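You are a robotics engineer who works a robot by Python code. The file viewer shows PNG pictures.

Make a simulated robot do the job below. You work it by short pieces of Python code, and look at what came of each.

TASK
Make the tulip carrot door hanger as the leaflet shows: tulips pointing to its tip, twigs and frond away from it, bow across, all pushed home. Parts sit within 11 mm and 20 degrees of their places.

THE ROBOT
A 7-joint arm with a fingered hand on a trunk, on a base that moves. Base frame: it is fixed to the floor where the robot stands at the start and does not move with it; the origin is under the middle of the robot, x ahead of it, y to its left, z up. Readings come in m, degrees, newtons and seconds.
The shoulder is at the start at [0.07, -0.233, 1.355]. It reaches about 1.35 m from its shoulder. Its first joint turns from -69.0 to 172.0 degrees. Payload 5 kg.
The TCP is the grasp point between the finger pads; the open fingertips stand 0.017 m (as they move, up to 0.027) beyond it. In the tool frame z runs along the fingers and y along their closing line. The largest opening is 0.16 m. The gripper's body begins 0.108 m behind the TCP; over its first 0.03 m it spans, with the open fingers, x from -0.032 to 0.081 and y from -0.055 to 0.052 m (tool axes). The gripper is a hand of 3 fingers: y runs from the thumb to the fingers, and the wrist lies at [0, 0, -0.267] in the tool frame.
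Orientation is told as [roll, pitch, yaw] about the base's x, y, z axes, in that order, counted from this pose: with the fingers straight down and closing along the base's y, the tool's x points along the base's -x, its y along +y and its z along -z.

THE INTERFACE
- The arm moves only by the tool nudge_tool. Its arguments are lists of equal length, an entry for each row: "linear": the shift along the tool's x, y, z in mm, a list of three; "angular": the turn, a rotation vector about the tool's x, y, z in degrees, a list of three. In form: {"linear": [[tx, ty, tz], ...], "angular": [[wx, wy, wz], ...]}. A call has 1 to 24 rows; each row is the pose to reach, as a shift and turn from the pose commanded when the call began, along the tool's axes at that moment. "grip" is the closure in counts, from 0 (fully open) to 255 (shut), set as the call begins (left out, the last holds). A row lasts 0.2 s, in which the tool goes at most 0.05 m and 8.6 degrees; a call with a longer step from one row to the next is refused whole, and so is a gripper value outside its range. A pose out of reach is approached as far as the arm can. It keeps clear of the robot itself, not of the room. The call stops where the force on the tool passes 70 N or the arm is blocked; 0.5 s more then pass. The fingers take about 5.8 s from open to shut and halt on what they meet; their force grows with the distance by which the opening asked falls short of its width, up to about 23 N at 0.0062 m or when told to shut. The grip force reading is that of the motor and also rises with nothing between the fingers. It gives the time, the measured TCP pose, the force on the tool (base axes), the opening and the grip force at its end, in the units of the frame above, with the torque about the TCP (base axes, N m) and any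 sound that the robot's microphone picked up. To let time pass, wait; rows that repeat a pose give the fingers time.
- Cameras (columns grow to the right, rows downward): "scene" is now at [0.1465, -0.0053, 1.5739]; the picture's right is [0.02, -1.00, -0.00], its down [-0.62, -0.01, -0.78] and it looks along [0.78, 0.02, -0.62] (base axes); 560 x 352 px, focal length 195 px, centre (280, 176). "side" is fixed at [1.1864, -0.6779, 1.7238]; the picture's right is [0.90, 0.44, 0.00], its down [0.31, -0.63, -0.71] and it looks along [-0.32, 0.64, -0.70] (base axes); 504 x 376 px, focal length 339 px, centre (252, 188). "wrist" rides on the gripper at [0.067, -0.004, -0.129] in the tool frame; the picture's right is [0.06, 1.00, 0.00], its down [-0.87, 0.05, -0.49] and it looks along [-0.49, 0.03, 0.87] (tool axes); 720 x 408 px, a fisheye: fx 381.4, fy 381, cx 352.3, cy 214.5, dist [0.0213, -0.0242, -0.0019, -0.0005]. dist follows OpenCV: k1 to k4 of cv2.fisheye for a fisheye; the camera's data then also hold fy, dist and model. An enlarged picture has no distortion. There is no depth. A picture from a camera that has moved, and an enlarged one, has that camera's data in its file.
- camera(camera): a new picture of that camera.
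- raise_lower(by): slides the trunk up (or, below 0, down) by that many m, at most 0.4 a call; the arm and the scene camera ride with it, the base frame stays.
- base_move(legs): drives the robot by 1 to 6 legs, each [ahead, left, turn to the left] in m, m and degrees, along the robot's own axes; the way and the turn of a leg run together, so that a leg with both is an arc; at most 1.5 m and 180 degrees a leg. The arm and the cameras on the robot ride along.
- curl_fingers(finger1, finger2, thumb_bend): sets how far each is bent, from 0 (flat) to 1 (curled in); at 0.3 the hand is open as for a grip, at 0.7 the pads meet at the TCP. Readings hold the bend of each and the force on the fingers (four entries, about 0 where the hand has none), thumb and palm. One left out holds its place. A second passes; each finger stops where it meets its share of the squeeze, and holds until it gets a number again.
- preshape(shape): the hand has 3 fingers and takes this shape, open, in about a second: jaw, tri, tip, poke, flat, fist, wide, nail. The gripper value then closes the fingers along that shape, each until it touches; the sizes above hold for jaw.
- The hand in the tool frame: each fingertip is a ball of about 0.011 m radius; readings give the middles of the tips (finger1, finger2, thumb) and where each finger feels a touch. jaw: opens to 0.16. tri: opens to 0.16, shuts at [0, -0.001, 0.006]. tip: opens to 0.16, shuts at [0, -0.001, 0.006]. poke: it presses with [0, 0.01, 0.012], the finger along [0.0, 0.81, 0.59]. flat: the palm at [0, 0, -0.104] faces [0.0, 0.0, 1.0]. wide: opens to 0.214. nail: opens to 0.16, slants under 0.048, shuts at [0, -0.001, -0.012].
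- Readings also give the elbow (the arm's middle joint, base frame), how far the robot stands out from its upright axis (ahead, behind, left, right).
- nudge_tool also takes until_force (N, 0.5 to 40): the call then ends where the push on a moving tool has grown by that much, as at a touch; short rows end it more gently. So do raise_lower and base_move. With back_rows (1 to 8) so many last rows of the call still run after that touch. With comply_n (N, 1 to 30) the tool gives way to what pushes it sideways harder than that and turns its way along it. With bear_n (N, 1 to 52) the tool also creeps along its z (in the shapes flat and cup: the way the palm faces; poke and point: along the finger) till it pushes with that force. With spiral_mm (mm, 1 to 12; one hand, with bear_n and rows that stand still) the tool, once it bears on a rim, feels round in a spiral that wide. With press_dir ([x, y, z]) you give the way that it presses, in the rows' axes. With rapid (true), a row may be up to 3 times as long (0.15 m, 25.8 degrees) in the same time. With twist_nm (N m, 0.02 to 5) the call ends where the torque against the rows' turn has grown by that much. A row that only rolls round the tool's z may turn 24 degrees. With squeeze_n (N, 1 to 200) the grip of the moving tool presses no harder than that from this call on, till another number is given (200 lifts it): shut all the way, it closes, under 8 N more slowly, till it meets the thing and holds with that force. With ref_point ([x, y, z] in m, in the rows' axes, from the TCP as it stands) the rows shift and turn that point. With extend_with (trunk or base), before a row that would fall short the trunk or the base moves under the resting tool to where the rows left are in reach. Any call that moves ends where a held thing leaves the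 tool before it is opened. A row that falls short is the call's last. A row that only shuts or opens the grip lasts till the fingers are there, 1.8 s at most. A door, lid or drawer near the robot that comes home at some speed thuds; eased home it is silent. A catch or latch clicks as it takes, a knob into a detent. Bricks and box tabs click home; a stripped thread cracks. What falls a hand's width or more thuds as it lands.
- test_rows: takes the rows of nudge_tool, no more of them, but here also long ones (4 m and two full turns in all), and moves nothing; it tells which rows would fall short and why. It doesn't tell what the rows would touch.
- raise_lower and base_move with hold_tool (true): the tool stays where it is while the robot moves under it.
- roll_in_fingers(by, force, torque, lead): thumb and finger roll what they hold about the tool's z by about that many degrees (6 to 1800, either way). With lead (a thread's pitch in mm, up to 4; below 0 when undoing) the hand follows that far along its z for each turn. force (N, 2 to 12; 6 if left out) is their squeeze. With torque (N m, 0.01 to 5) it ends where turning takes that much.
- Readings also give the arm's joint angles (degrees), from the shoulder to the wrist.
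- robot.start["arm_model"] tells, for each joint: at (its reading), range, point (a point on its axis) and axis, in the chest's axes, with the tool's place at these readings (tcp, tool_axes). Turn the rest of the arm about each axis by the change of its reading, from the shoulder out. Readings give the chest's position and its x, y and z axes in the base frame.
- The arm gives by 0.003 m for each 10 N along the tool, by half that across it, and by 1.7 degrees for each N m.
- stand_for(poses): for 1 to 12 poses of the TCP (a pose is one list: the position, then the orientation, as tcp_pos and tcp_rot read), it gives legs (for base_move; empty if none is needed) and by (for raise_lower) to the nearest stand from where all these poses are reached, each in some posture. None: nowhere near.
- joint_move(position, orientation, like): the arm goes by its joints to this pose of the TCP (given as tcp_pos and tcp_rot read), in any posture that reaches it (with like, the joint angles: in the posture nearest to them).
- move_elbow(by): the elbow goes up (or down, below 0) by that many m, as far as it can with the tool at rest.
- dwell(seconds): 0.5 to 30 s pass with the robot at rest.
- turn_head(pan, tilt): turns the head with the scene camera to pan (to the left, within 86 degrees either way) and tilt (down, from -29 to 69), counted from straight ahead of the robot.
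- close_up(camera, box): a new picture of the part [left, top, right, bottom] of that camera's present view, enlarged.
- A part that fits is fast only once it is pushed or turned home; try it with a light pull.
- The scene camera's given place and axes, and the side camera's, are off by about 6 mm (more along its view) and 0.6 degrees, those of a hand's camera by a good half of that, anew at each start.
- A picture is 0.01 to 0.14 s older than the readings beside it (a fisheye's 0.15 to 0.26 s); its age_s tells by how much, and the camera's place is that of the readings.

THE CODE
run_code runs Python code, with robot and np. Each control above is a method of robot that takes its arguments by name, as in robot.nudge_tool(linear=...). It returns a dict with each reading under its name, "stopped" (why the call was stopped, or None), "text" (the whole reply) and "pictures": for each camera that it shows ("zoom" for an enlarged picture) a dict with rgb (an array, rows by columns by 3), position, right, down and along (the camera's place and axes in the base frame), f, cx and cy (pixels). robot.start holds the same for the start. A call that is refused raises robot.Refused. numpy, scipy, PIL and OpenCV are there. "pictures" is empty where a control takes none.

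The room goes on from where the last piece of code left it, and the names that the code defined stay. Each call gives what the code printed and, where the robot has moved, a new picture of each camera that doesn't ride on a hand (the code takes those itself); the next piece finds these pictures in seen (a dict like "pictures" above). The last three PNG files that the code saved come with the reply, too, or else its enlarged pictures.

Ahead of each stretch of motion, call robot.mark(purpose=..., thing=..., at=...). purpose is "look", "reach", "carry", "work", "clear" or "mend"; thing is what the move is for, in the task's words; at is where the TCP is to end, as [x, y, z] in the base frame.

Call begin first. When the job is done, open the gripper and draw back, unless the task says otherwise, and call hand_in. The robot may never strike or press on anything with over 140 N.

Request:
begin()

```text
The code runs in /workdir/runs/start0.
clock: 0.0
tcp_pos: [0.7076, -0.3771, 1.278]
tcp_rot: [0.1, 0.0, 0.0]
wrist_force: [-0.4, 0.2, -0.4]
moment: [0.01, 0.02, 0.02]
finger_gap: 0.1599
grip_force: 0.1
shape: jaw
bend: [0.3, 0.3, 0.3]
finger forces: [0.0, 0.1, 0.1, 0.0, 0.1, 0.0]
fingertips: [[0.0145, 0.0898, 0.007], [-0.0153, 0.0901, 0.0076], [0.0, -0.0921, 0.0054]]
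joint angles: [-25.8, 145.4, 25.6, 108.4, -58.6, 40.2, 55.9]
elbow: [0.304, -0.5372, 1.7633]
trunk travel left (down, up): [-0.745, 0.195]
robot x, y, heading: [-0.0004, 0.0012, -0.2]
stands out: [0.773, 0.28, 0.28, 0.645]
chest position: [0.0053, -0.0059, 1.3532]
chest axes: [[1.0, 0.0, -0.0036], [0.0, 1.0, 0.0043], [0.0036, -0.0043, 1.0]]
head pan, tilt: [0.9, 38.2]
at 0 s; pictures: scene, side
```

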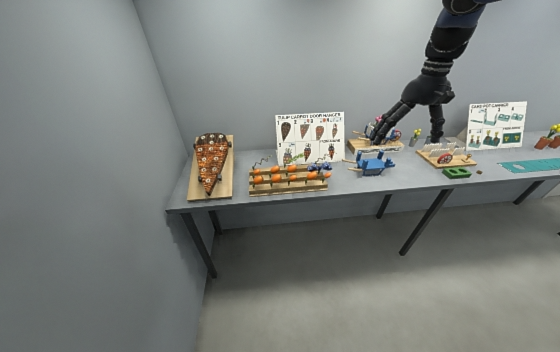

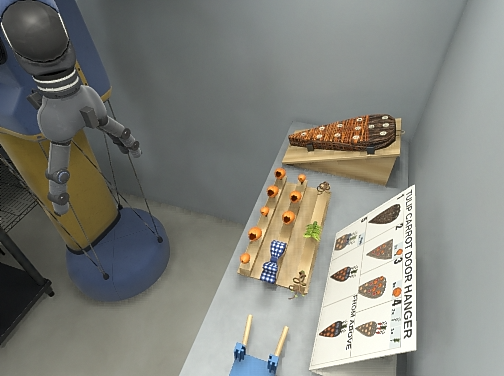

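```python
from PIL import Image
import cv2, json
print(robot.start.keys())
print(robot.start['arm_model'])
def sv(p,name):
    Image.fromarray(np.asarray(p['rgb']).astype(np.uint8)).save(name)
def cu(cam,box,name=None):
    r=robot.close_up(camera=cam,box=box)
    p=r['pictures']['zoom']
    if name: sv(p,name)
    return p
a=cu('scene',[270,105,350,170],'a.png')
b=cu('side',[300,180,430,376],'b.png')
c=cu('side',[230,155,350,305],'c.png')
print({k:(v if k!='rgb' else v.shape) for k,v in a.items()})
print({k:(v if k!='rgb' else v.shape) for k,v in b.items()})
```

```text
dict_keys(['stopped', 'text', 'clock', 'tcp_pos', 'tcp_rot', 'wrist_force', 'moment', 'finger_gap', 'grip_force', 'shape', 'bend', 'finger forces', 'fingertips', 'joint angles', 'elbow', 'trunk travel left (down, up)', 'robot x, y, heading', 'stands out', 'chest position', 'chest axes', 'head pan, tilt', 'pictures', 'arm_model'])
{'at': [-25.82, 145.43, 25.57, 108.37, -58.6, 40.24, 55.86], 'range': [[-66.0, 170.0], [-23.0, 147.0], [-147.0, 147.0], [2.0, 144.0], [-84.0, 84.0], [-115.0, 115.0], [-172.0, 172.0]], 'point': [[0.0651, -0.1395, 0.0014], [0.0651, -0.2274, 0.0018], [0.1251, -0.3225, 0.1273], [0.2996, -0.5309, 0.4137], [0.6458, -0.3286, 0.27], [0.6966, -0.3633, 0.1987], [0.697, -0.3637, 0.1437]], 'axis': [[0.0, -1.0, 0.0043], [-0.9017, 0.0019, 0.4323], [0.3559, -0.5642, 0.7449], [-0.168, 0.7455, 0.645], [0.6275, -0.4237, 0.6532], [0.5613, 0.8276, -0.0025], [0.0065, -0.0074, -1.0]], 'slides': [False, False, False, False, False, False, False], 'tcp': [0.6983, -0.3653, -0.068], 'tool_axes': [[-1.0, 0.0001, -0.0065], [0.0001, 1.0, -0.0074], [0.0065, -0.0074, -1.0]]}
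{'position': array([ 0.1465, -0.0053,  1.5739]), 'right': array([ 0.0163, -0.9999, -0.0044]), 'down': array([-0.6208, -0.0067, -0.7839]), 'along': array([ 0.7838,  0.0155, -0.6208]), 'f': 1056.2, 'cx': 117.5, 'cy': 384.5, 'age_s': 0.086, 'rgb': (352, 560, 3)}
{'position': array([ 1.1864, -0.6779,  1.7238]), 'right': array([0.8967, 0.4427, 0.    ]), 'down': array([ 0.3107, -0.6294, -0.7123]), 'along': array([-0.3153,  0.6387, -0.7019]), 'f': 650.0, 'cx': 35.2, 'cy': 15.3, 'age_s': 0.075, 'rgb': (376, 504, 3)}
at 0 s; pictures: a.png, b.png, c.png
```

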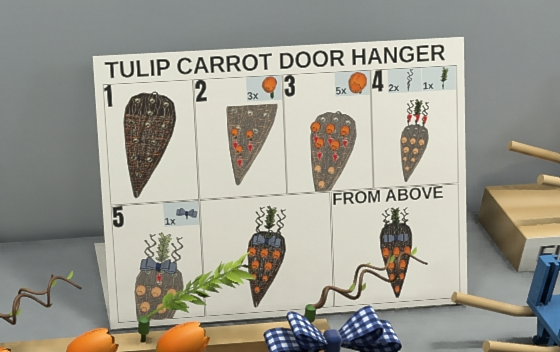

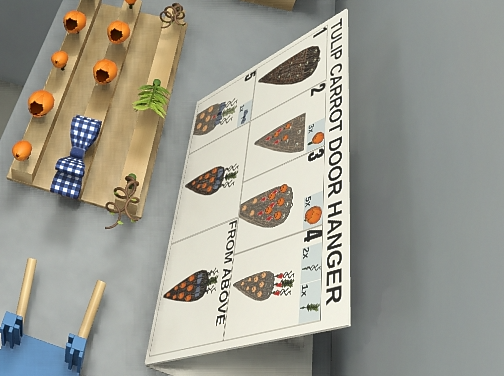

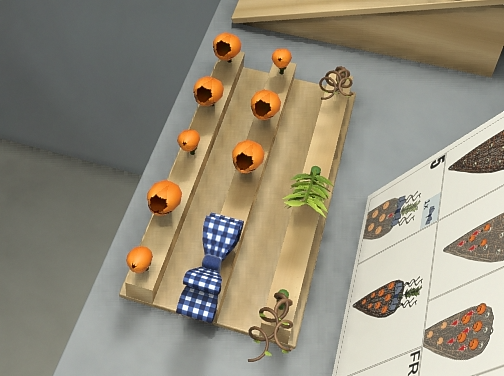

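```python
def mos(cam,boxes,name,cols=2,scale=1.0):
    ims=[cu(cam,b)['rgb'] for b in boxes]
    while len(ims)%cols: ims.append(np.zeros_like(ims[0]))
    M=np.vstack([np.hstack(ims[i:i+cols]) for i in range(0,len(ims),cols)])
    M=cv2.resize(M,None,fx=scale,fy=scale,interpolation=cv2.INTER_CUBIC)
    Image.fromarray(M).save(name)
mos('scene',[[275,117,315,142],[305,115,345,140],[275,140,315,165],[305,138,345,163]],'a.png',scale=1.4)
mos('side',[[352,190,422,242],[352,232,422,284],[350,270,420,322],[345,305,415,357]],'b.png',scale=1.4)
mos('side',[[310,215,380,267],[310,250,380,302],[305,305,375,357],[330,105,410,165]],'c.png',scale=1.4)
```

```text
at 0 s; pictures: a.png, b.png, c.png
```

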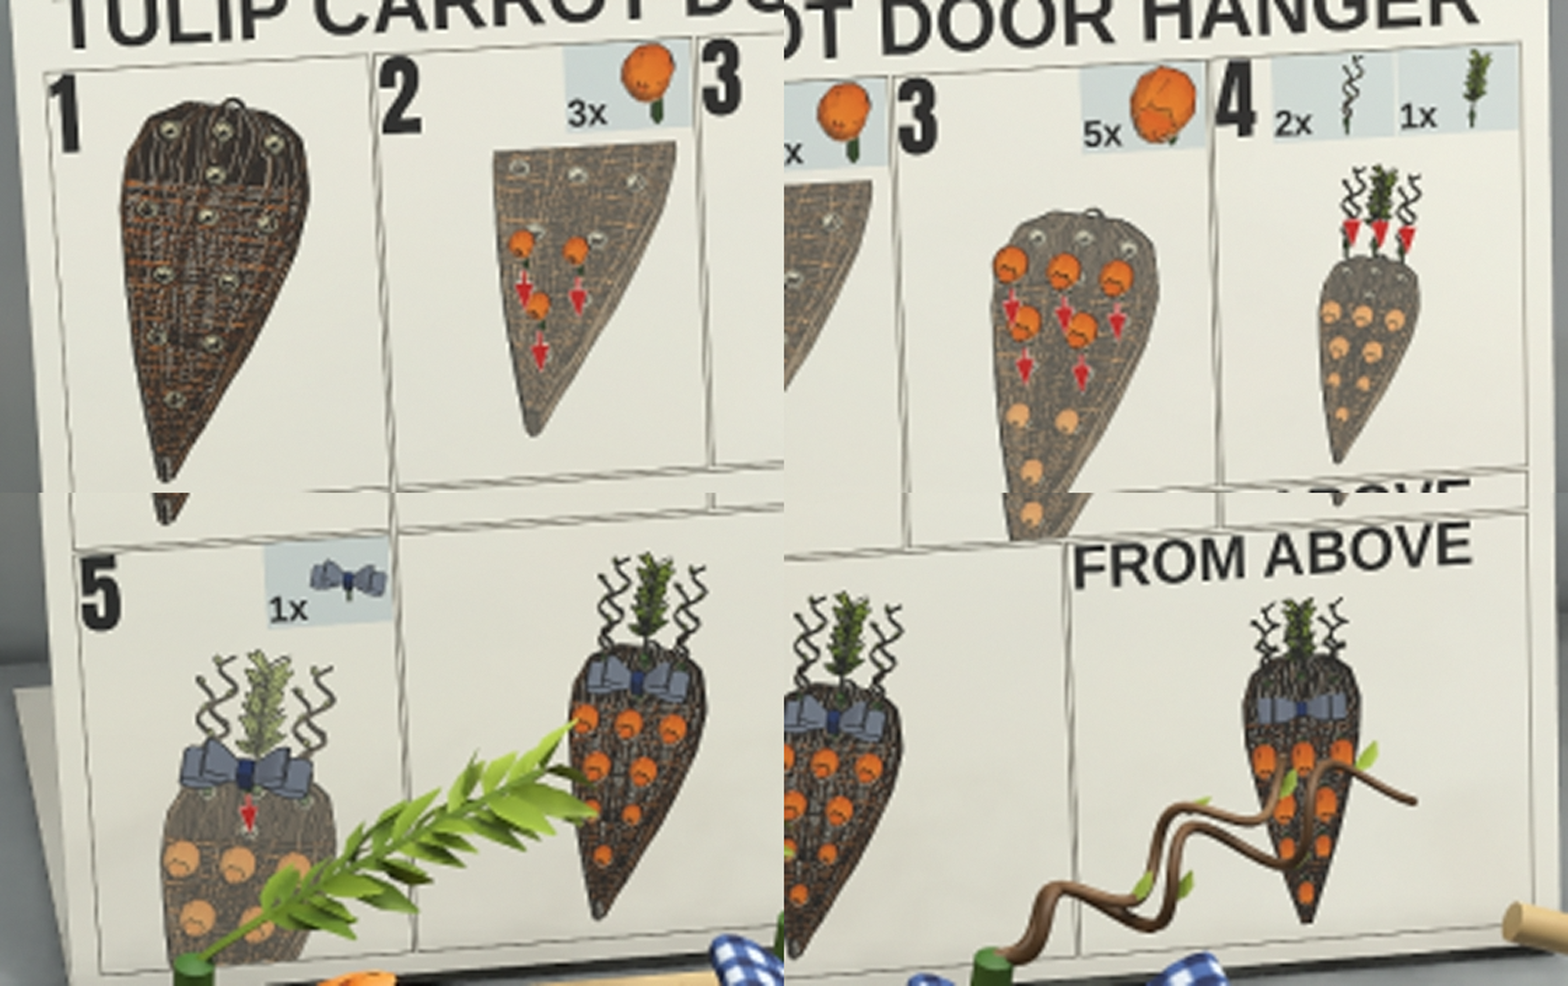

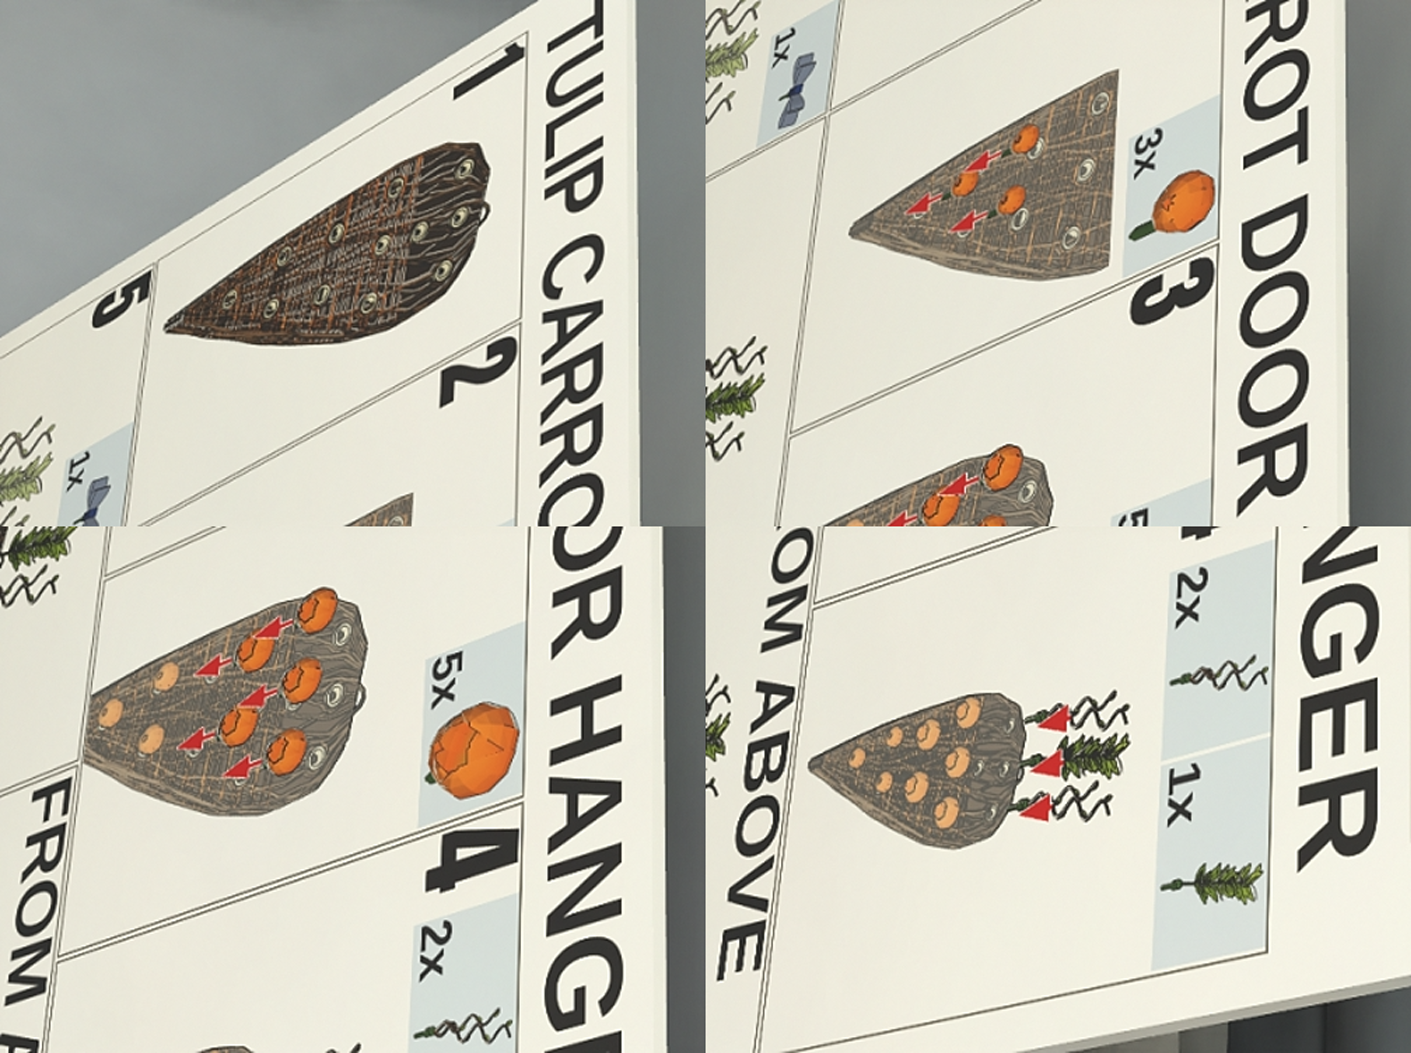

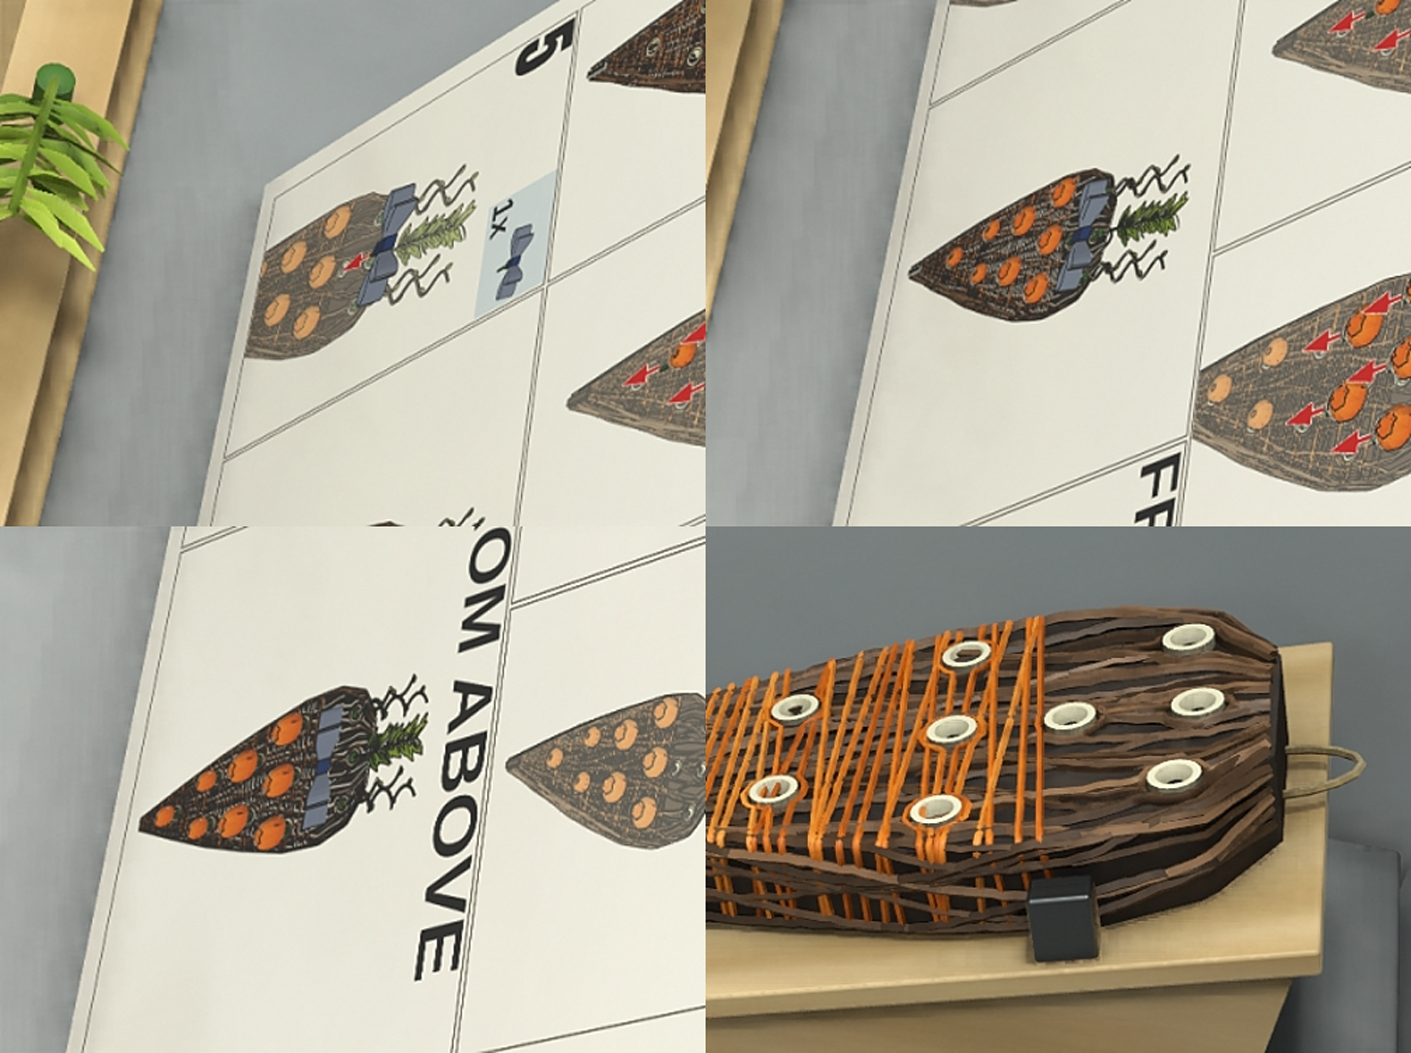

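```python
def stitch(cam,box,zoom=6):
    # big enlarged picture of box made from tiles; returns pic dict
    W,H=(560,352) if cam=='scene' else (504,376)
    f0,cx0,cy0=(195,280,176) if cam=='scene' else (339,252,188)
    tw,th=W/zoom,H/zoom
    l,t,r,b=box
    OW,OH=int((r-l)*zoom),int((b-t)*zoom)
    out=np.zeros((OH,OW,3),np.uint8)
    F=f0*zoom; CX=(cx0-l)*zoom; CY=(cy0-t)*zoom
    nx=int(np.ceil((r-l)/(tw-3))); ny=int(np.ceil((b-t)/(th-3)))
    for i in range(nx):
        for j in range(ny):
            x0=min(max(0,l-1+i*(tw-3)),W-tw); y0=min(max(0,t-1+j*(th-3)),H-th)
            p=cu(cam,[int(round(x0)),int(round(y0)),int(round(x0))+int(tw),int(round(y0))+int(th)])
            s=F/p['f']
            M=np.array([[s,0,CX-s*p['cx']],[0,s,CY-s*p['cy']]])
            w=cv2.warpAffine(p['rgb'],M,(OW,OH),flags=cv2.INTER_CUBIC)
            m=cv2.warpAffine(np.ones((H,W),np.float32),M,(OW,OH))>0.999
            m=cv2.erode(m.astype(np.uint8),np.ones((3,3)))>0
            out[m]=w[m]
    q=dict(p); q.update(rgb=out,f=F,cx=CX,cy=CY)
    return q
S0=stitch('scene',[175,110,345,205]); sv(S0,'a.png')
D0=stitch('side',[270,100,415,195]); sv(D0,'b.png')
D1=stitch('side',[228,160,340,305]); sv(D1,'c.png')
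```

```text
at 0 s; pictures: a.png, b.png, c.png
```

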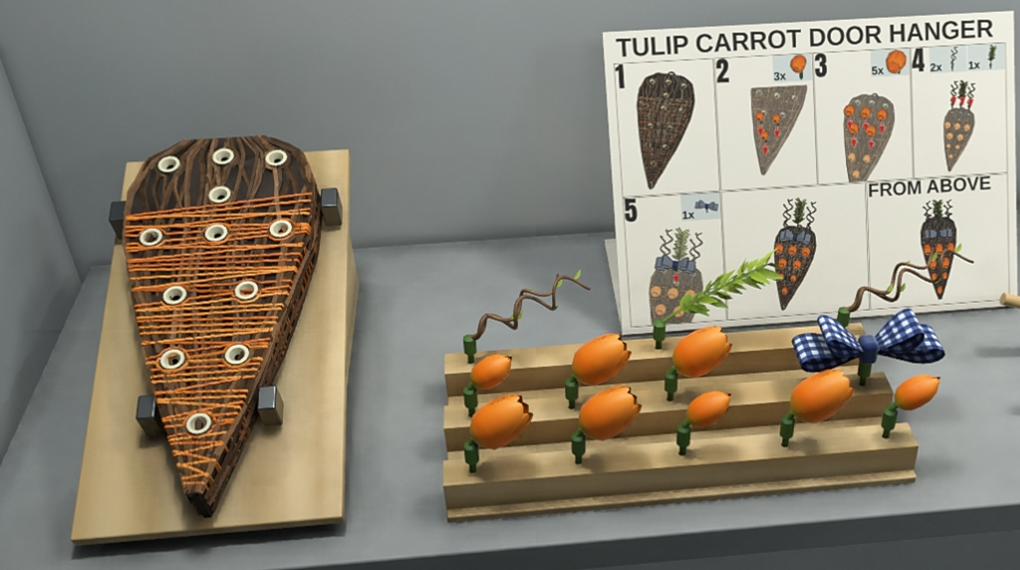

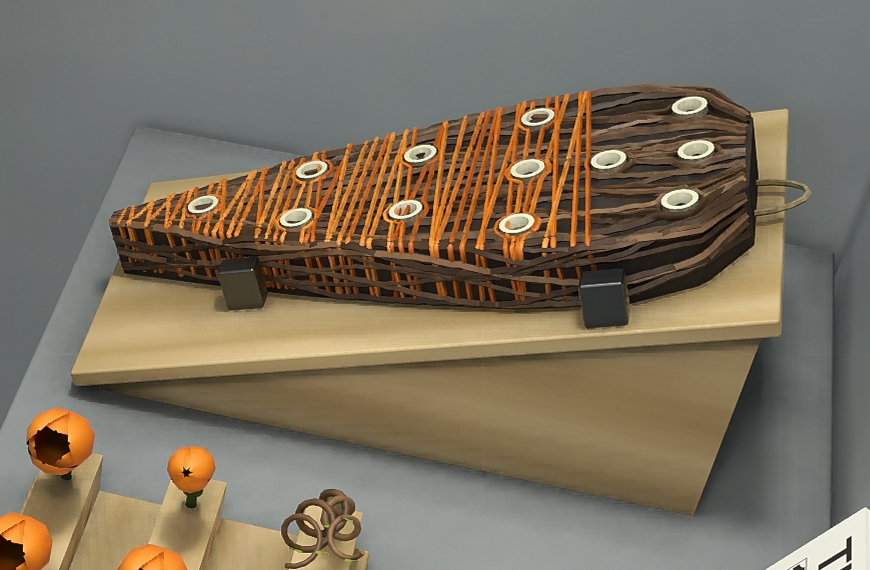

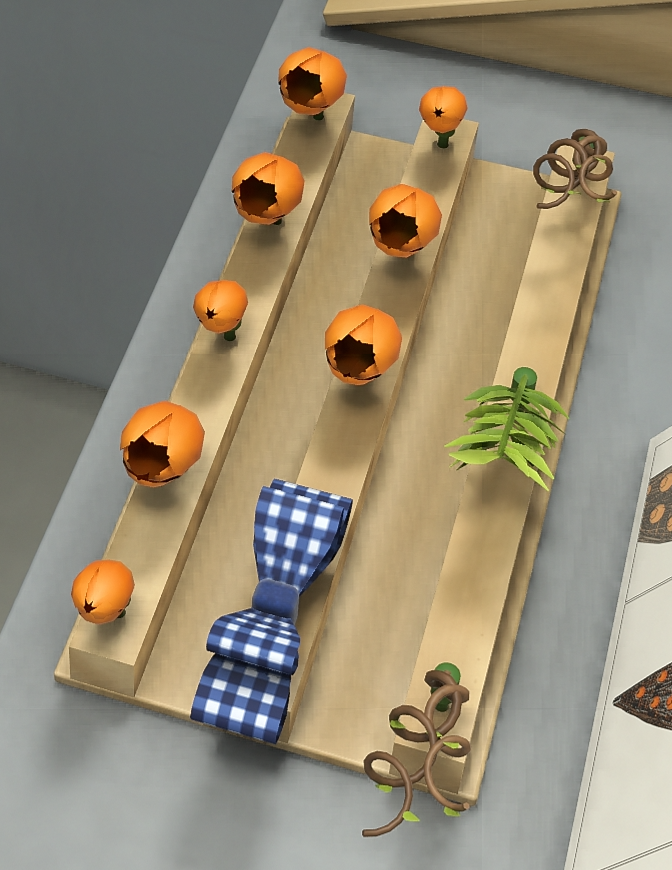

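```python
np.set_printoptions(precision=4,suppress=True,linewidth=150)
def ray(p,u,v):
    d=np.array(p['along'])+np.array(p['right'])*(u-p['cx'])/p['f']+np.array(p['down'])*(v-p['cy'])/p['f']
    return np.array(p['position'],float),d/np.linalg.norm(d)
def tri(rs):
    A=np.zeros((3,3));b=np.zeros(3)
    for o,d in rs:
        M=np.eye(3)-np.outer(d,d);A+=M;b+=M@o
    x=np.linalg.solve(A,b)
    return x,[round(float(np.linalg.norm(np.cross(x-o,d)))*1000,1) for o,d in rs]
def proj(p,X):
    d=np.array(X)-p['position']
    z=d@p['along']
    return np.array([p['cx']+p['f']*(d@p['right'])/z,p['cy']+p['f']*(d@p['down'])/z]).T
hs={'b0':((198,423),(203,204)),'bL':((171.5,358),(311,169)),'bR':((236.5,354),(296,216)),
'tL':((175,294),(420,153)),'tR':((246,290),(405,208.5)),
'uL':((151,236),(538,116.5)),'uM':((215.5,232),(527,168)),'uR':((281,228),(516,222.5)),
'bow':((219.5,194),(608.5,158.5)),'wL':((168.5,163.5),(689.5,104.5)),'wM':((222.5,156),(695.5,149)),'wR':((275.5,157.5),(680,199))}
H0={}
for k,(a,b) in hs.items():
    x,e=tri([ray(S0,*a),ray(D0,*b)]);H0[k]=x;print(k,x,e)
P=np.array(list(H0.values()));c=P.mean(0);u,s,vt=np.linalg.svd(P-c);print(vt,(P-c)@vt.T)
ps={'frond top':((659,322),(524,376)),'twig2 top':((844,311),(447,672)),'bow knot':((868,340),(275,595)),
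'T1 base':((473,472),(318,119)),'B1 base':((471,414),(443,147)),'B2 base':((683,454),(230,339)),
'T1 head':((499,422),(312,81)),'T2 head':((608,413),(267,188)),'B2 head':((708,408),(220,306)),'T3 head':((820,396),(162,443)),'B3 head':((917,392),(103,591)),
'B1 head':((490,372),(443,109)),'T4 head':((600,359),(405,220)),'T5 head':((700,351),(363,345)),
'rack corner':((917,447),(70,648)),'rack c2':((909,423),(135,664)),'twig2 tip':((973,262),(364,833))}
for k,(a,b) in ps.items():
    x,e=tri([ray(S0,*a),ray(D1,*b)]);print(k,x,e)
for k,(a,b) in {'cr near R':((346,516),(72,374)),'cr far R':((349,150),(781,323)),'table far corner':((92,266),(136,127)),'tip':((199,494),(111,221))}.items():
    x,e=tri([ray(S0,*a),ray(D0,*b)]);print(k,x,e)
mos('scene',[[245,160,285,195],[280,158,320,193],[300,150,340,185],[243,148,283,178]],'a.png',scale=1.5)
```

```text
b0 [0.8894 0.3701 0.9563] [2.6, 2.6]
bL [0.947  0.4046 0.98  ] [1.9, 1.9]
bR [0.9542 0.3511 0.9799] [2.6, 2.6]
tL [1.0099 0.416  1.0039] [1.9, 1.9]
tR [1.0178 0.3551 1.0036] [2.2, 2.2]
uL [1.0697 0.4513 1.0273] [1.6, 1.6]
uM [1.077  0.394  1.0273] [1.4, 1.4]
uR [1.0845 0.3356 1.0278] [1.8, 1.8]
bow [1.1198 0.3994 1.0434] [1.6, 1.6]
wL [1.152  0.4543 1.0579] [1.3, 1.3]
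wM [1.164  0.4056 1.0599] [1.3, 1.3]
wR [1.1655 0.3552 1.0577] [1.3, 1.3]
[[ 0.9294  0.1194  0.3492]
 [-0.1276  0.9918  0.0004]
 [ 0.3463  0.0449 -0.9371]] [[-0.1775  0.0002  0.0005]
 [-0.1116  0.0271 -0.0002]
 [-0.1113 -0.0269 -0.    ]
 [-0.0434  0.0304 -0.0003]
 [-0.0434 -0.031   0.    ]
 [ 0.0245  0.0578  0.0001]
 [ 0.0245  0.0001 -0.    ]
 [ 0.0247 -0.0588 -0.0005]
 [ 0.0705 -0.     -0.    ]
 [ 0.1121  0.0503  0.    ]
 [ 0.1181  0.0004  0.0001]
 [ 0.1128 -0.0497  0.0004]]
frond top [ 1.0678 -0.0134  0.9368] [2.5, 2.5]
twig2 top [ 1.0907 -0.1908  0.9364] [4.5, 4.5]
bow knot [ 1.0119 -0.2005  0.9578] [3.9, 3.9]
T1 base [0.8909 0.1467 0.9031] [3.4, 3.4]
B1 base [0.9658 0.1566 0.9049] [2.2, 2.2]
B2 base [ 0.915  -0.0327  0.9047] [4.2, 4.2]
T1 head [0.8947 0.1209 0.9558] [3.3, 3.3]
T2 head [0.9065 0.0309 0.9568] [3.6, 3.6]
B2 head [ 0.9178 -0.0532  0.9536] [3.6, 3.6]
T3 head [ 0.9303 -0.1477  0.9579] [4.5, 4.5]
B3 head [ 0.9412 -0.2316  0.9546] [5.1, 5.1]
B1 head [0.9678 0.1363 0.952 ] [2.8, 2.8]
T4 head [0.981  0.0402 0.9578] [3.6, 3.6]
T5 head [ 0.9932 -0.0488  0.958 ] [3.4, 3.4]
rack corner [ 0.926  -0.2364  0.9051] [4.8, 4.8]
rack c2 [ 0.957  -0.2333  0.9076] [6.0, 6.0]
twig2 tip [ 1.0929 -0.3056  0.991 ] [4.7, 4.7]
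cr near R [0.8516 0.2507 0.889 ] [4.4, 4.4]
cr far R [1.2356 0.3031 1.0314] [1.9, 1.9]
table far corner [0.862  0.3685 1.0727] [57.6, 57.6]
tip [0.832  0.3585 0.9309] [3.8, 3.8]
at 0 s; pictures: a.png
```

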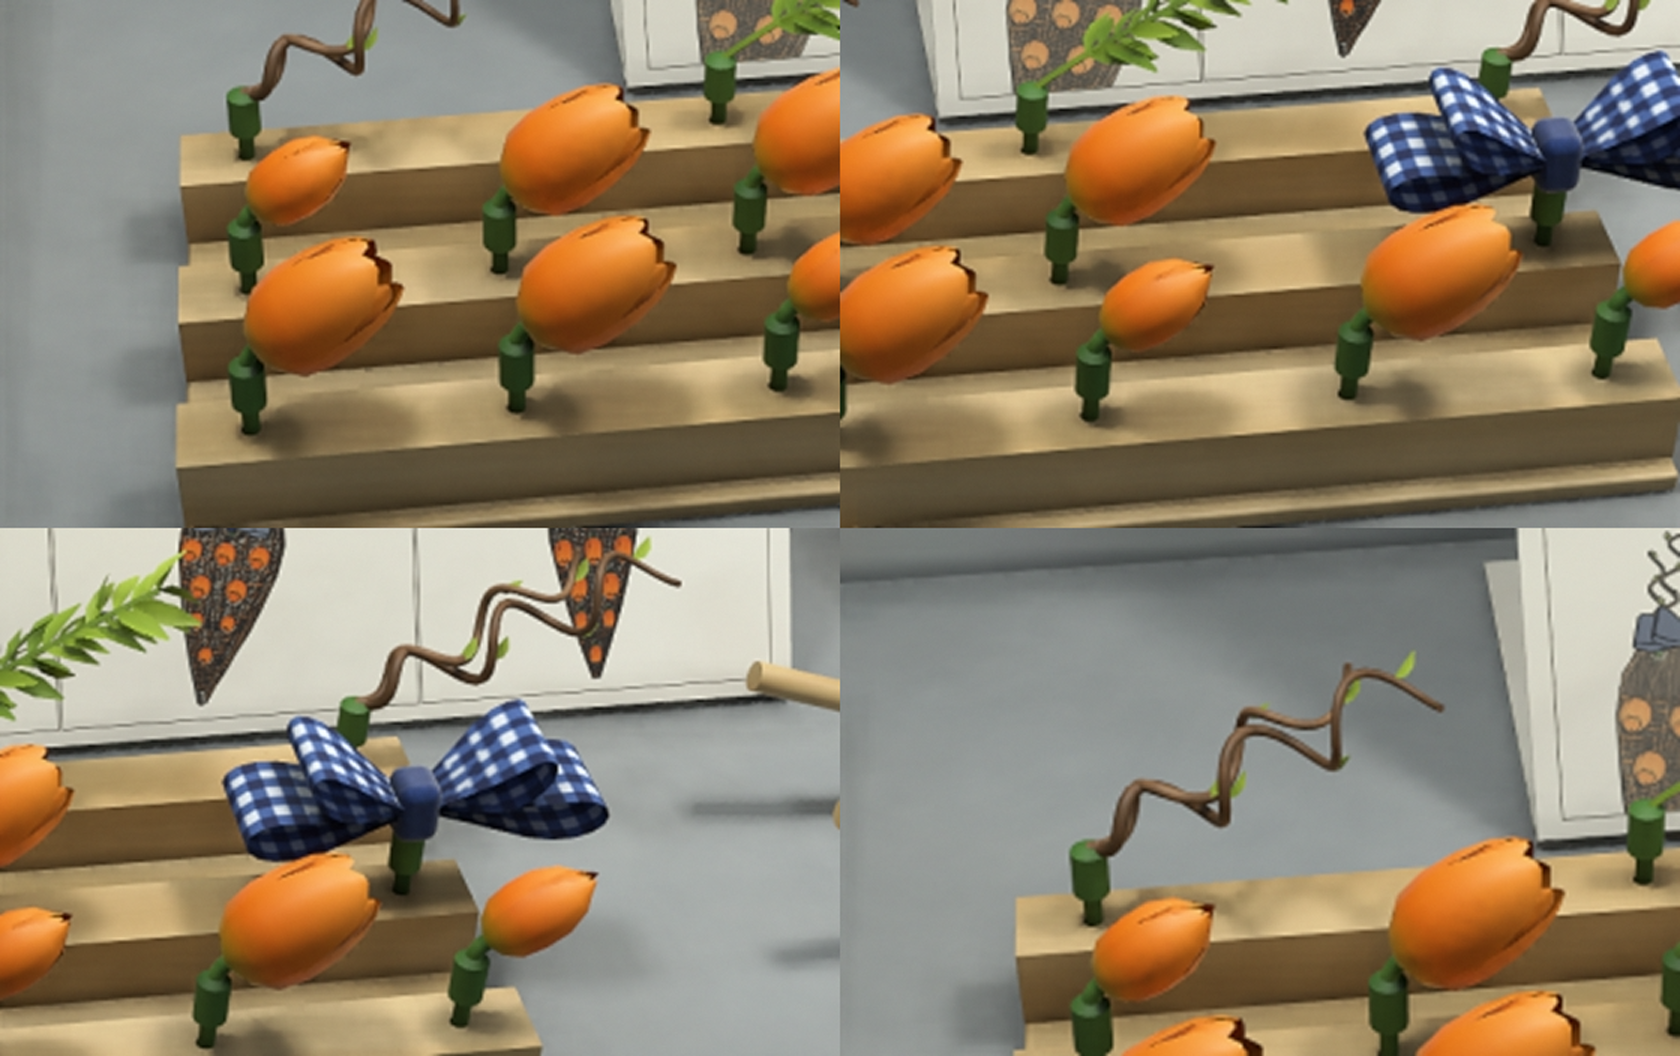

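```python
r=robot.camera(camera='wrist');w=r['pictures']['wrist'];sv(w,'a.png')
print({k:(v if k!='rgb' else v.shape) for k,v in w.items()})
Hn=stitch('scene',[360,50,470,150]); sv(Hn,'b.png')
print(r['text'])
print([m for m in dir(robot) if not m.startswith('_')])
```

```text
{'position': array([ 0.6409, -0.3797,  1.4061]), 'right': array([-0.0636,  0.998 ,  0.0021]), 'down': array([0.869 , 0.0543, 0.4919]), 'along': array([ 0.4908,  0.0331, -0.8706]), 'f': 381.4, 'cx': 352.3, 'cy': 214.5, 'fy': 381.0, 'dist': array([ 0.0213, -0.0242, -0.0019, -0.0005]), 'model': 'fisheye', 'age_s': 0.176, 'rgb': (408, 720, 3)}
taken
['Refused', 'start']
at 0 s; pictures: a.png, b.png
```

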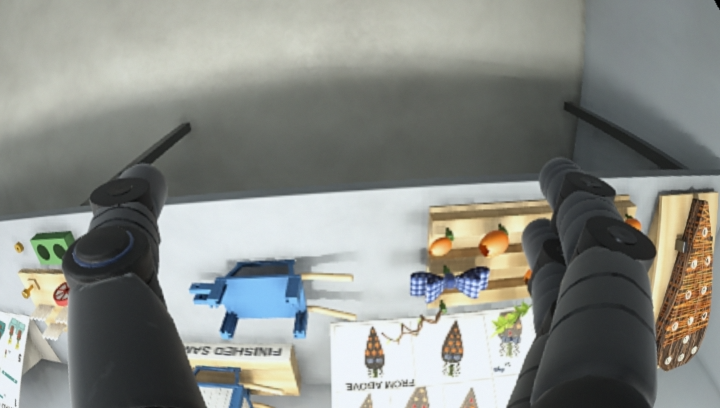

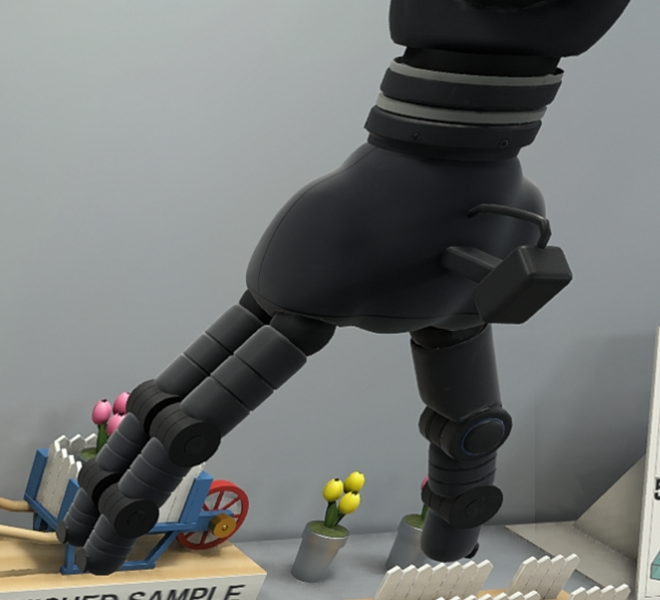

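```python
a=cu('wrist',[40,140,240,290],'a.png');b=cu('wrist',[480,140,680,290],'b.png')
print({k:(v if k!='rgb' else v.shape) for k,v in a.items()})
from scipy.spatial.transform import Rotation as Rot
R0=np.array([[-1,0,0],[0,1,0],[0,0,-1.]])
def rpy2R(rpy): return Rot.from_euler('xyz',rpy,degrees=True).as_matrix()@R0
def R2rpy(R): return Rot.from_matrix(R@R0.T).as_euler('xyz',degrees=True)
AM=robot.start['arm_model']
def fk(q,full=False):
    T=np.eye(4);pts=[]
    for i in range(7):
        p=np.array(AM['point'][i]);ax=np.array(AM['axis'][i]);ax/=np.linalg.norm(ax)
        pts.append(T[:3,:3]@p+T[:3,3])
        R=Rot.from_rotvec(ax*np.radians(q[i]-AM['at'][i])).as_matrix()
        M=np.eye(4);M[:3,:3]=R;M[:3,3]=p-R@p
        T=T@M
    pos=T[:3,:3]@np.array(AM['tcp'])+T[:3,3];R=T[:3,:3]@np.array(AM['tool_axes']).T
    return (pos,R,np.array(pts)) if full else (pos,R)
print(fk([0]*7,True))
sc=robot.start['pictures']['scene']
def onz(p,u,v,z):
    o,d=ray(p,u,v);return o+d*(z-o[2])/d[2]
for uv in [(166,209),(190,153),(560,170),(400,187)]: print('table',onz(sc,*uv,0.868))
for uv in [(195,351),(207,280),(215,232),(400,211)]: print('floor',onz(sc,*uv,0))
sd=robot.start['pictures']['side']
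for a_,b_ in [((603,32),(415,185)),((1013,12),(416,350)),((622,337),(336,233))]:
    print('leaflet',tri([ray(S0,*a_),ray(sd,*b_)]))
print('cradle foot',onz(D0,696,514,0.868))
```

```text
{'position': array([ 0.6409, -0.3797,  1.4061]), 'right': array([-0.0636,  0.998 ,  0.0021]), 'down': array([0.869 , 0.0543, 0.4919]), 'along': array([ 0.4908,  0.0331, -0.8706]), 'f': 919.3, 'cx': 997.9, 'cy': 358.2, 'age_s': 0.176, 'rgb': (720, 720, 3)}
(array([ 0.0698, -0.233 , -1.3449]), array([[ 0.0001,  1.    ,  0.0035],
       [ 1.    , -0.0001, -0.0043],
       [-0.0043,  0.0035, -1.    ]]), array([[ 0.0651, -0.1395,  0.0014],
       [ 0.0651, -0.2274,  0.0018],
       [ 0.0657, -0.2281, -0.1667],
       [ 0.1048, -0.2298, -0.5596],
       [ 0.0686, -0.2316, -0.984 ],
       [ 0.0689, -0.2319, -1.0782],
       [ 0.0691, -0.2322, -1.1332]]))
table [0.7756 0.5577 0.868 ]
table [1.2859 0.6355 0.868 ]
table [ 1.1138 -1.6677  0.868 ]
table [ 0.9487 -0.6398  0.868 ]
floor [0.4078 0.5247 0.    ]
floor [0.8242 0.5808 0.    ]
floor [1.2649 0.6412 0.    ]
floor [ 1.5519 -1.2431  0.    ]
leaflet (array([1.2814, 0.0428, 1.1372]), [1.4, 1.4])
leaflet (array([ 1.3341, -0.3724,  1.1398]), [3.7, 3.7])
leaflet (array([1.1299, 0.0249, 0.876 ]), [4.0, 4.0])
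cradle foot [1.2318 0.3265 0.868 ]
at 0 s; pictures: a.png, b.png
```

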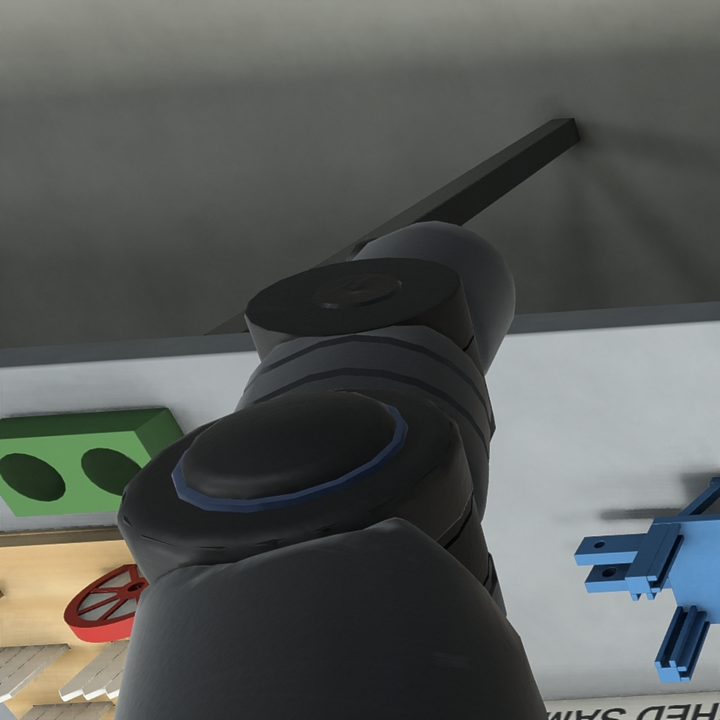

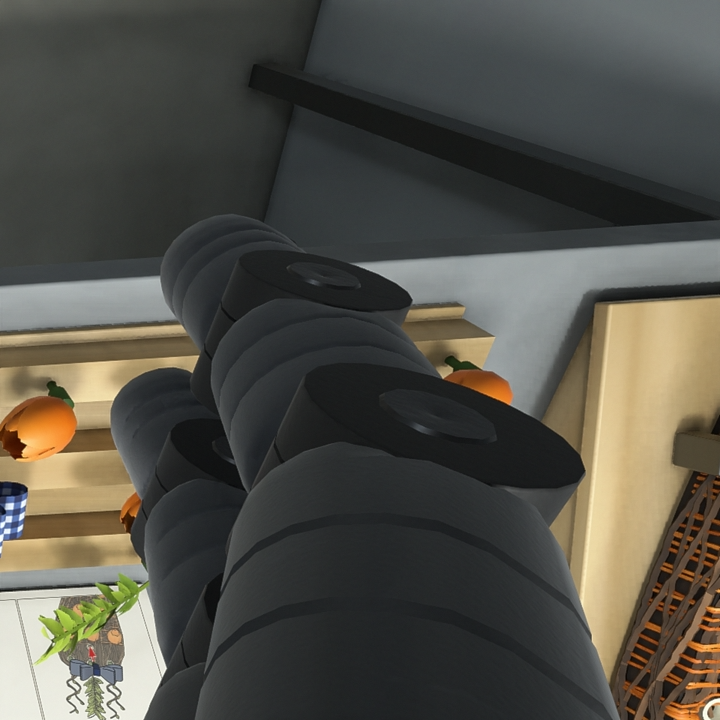

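```python
from scipy.optimize import least_squares
RNG=np.array(AM['range'])
def nrm(v): v=np.array(v,float);return v/np.linalg.norm(v)
def Rz(a): return Rot.from_euler('z',a,degrees=True).as_matrix()
def toolR(h,n,tilt,side=+1):
    # h head direction, n pin axis (up); hand leans back by tilt; side=+1 camera on the collar side
    t=np.radians(tilt);z=np.sin(t)*h-np.cos(t)*n;x=-side*(np.cos(t)*h+np.sin(t)*n)
    return np.array([x,np.cross(z,x),z]).T
ex=Rz(7.5)[:,0];ey=Rz(7.5)[:,1];ez=np.array([0,0,1.])
cu_=np.cos(np.radians(20))*ex+np.sin(np.radians(20))*ez;cn=np.cross(cu_,ey)
def ik(p,R,q0,w=0.002):
    def f(q):
        a,b=fk(q);return np.r_[(a-p)*10,Rot.from_matrix(b@R.T).as_rotvec()*3,w*np.radians(q-q0)]
    s=least_squares(f,np.clip(q0,RNG[:,0]+.1,RNG[:,1]-.1),bounds=(RNG[:,0],RNG[:,1]),max_nfev=60)
    return s.x,np.linalg.norm(s.fun[:6])
poses={'pickB1':([0.968,0.136,0.952],toolR(-ey,ez,30)),'pickB3':([0.941,-0.232,0.954],toolR(-ey,ez,30)),
'plb0':(H0['b0']+cn*0.04-cu_*0.02,toolR(-cu_,cn,30)),'pluL':(H0['uL']+cn*0.04-cu_*0.02,toolR(-cu_,cn,30)),
'picktw':([1.09,-0.19,0.93],toolR(-ey,ez,30)),'pltw':(H0['wL']+cn*0.015,toolR(cu_,cn,30))}
mid=RNG.mean(1)
rng=np.random.default_rng(0)
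for stand in [(0.3,0.12,7.5,1.353)]:
    C=np.array([stand[0],stand[1],stand[3]]);Rc=Rz(stand[2])
    for k,(p,R) in poses.items():
        print(k,R2rpy(R).round(0))
        for q0 in [np.array(AM['at']),np.array([0,20,0,90,-60,0,0.]),np.array([10,70,0,90,0,60,0.])]:
            q,e=ik(Rc.T@(np.array(p)-C),Rc.T@R,q0,0.02)
            print('   ',q.round(0),round(e,3),(Rc@fk(q,True)[2][3]+C).round(2))
```

```text
pickB1 [ -0. -30. -83.]
    [-66. 147.  58. 122. -70.   3. 172.] 1.693 [ 0.88 -0.31  1.54]
    [  21.   17.  -38.  119.   -0. -115.   29.] 1.682 [ 0.64 -0.21  0.86]
    [  21.   17.  -38.  119.    0. -115.   29.] 1.682 [ 0.64 -0.21  0.86]
pickB3 [ -0. -30. -83.]
    [-58. 147.  29. 124. -71.  -5. 168.] 0.001 [ 0.85 -0.33  1.58]
    [-62. 142.  37. 124. -79.  -7. 167.] 0.001 [ 0.85 -0.37  1.54]
    [   0.   30.   -3.  131.    0. -115.    2.] 1.01 [ 0.47 -0.37  0.87]
plb0 [   0.  -10. -172.]
    [-66. 147.  61.  94. -84.  56. 172.] 5.154 [ 0.88 -0.31  1.54]
    [  11.  -14.  -32.  117.    0. -115.  125.] 1.646 [0.51 0.07 0.83]
    [ 93.   7. -95. 102. -84.  12. -85.] 0.0 [ 0.95 -0.05  1.38]
pluL [   0.  -10. -172.]
    [-66. 147.  69.  89. -74.  43. 172.] 5.194 [ 0.88 -0.31  1.54]
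    [  38.  -23.  -23.   83.    4. -115.  119.] 1.402 [0.71 0.18 0.97]
    [ 102.   -5. -104.   66.  -84.   27. -110.] 0.001 [0.92 0.06 1.47]
picktw [ -0. -30. -83.]
    [-66. 147.  39. 105. -73.  -2. 154.] 0.223 [ 0.88 -0.32  1.53]
    [  19.   27.  -14.  110.   -0. -115.    5.] 0.783 [ 0.63 -0.32  0.89]
    [  19.   27.  -14.  110.    0. -115.    5.] 0.783 [ 0.63 -0.32  0.89]
pltw [  0. -50.   8.]
    [-66. 147.  60. 119. -28. -30.  63.] 2.402 [ 0.88 -0.31  1.54]
    [ 46.  -6. -40.  94. -55. -99.   4.] 0.0 [0.8  0.04 0.99]
    [ 47.  -1. -50.  97. -20. -97. -21.] 0.001 [ 0.82 -0.01  0.99]
at 0 s; pictures: none, as the robot has not moved
```

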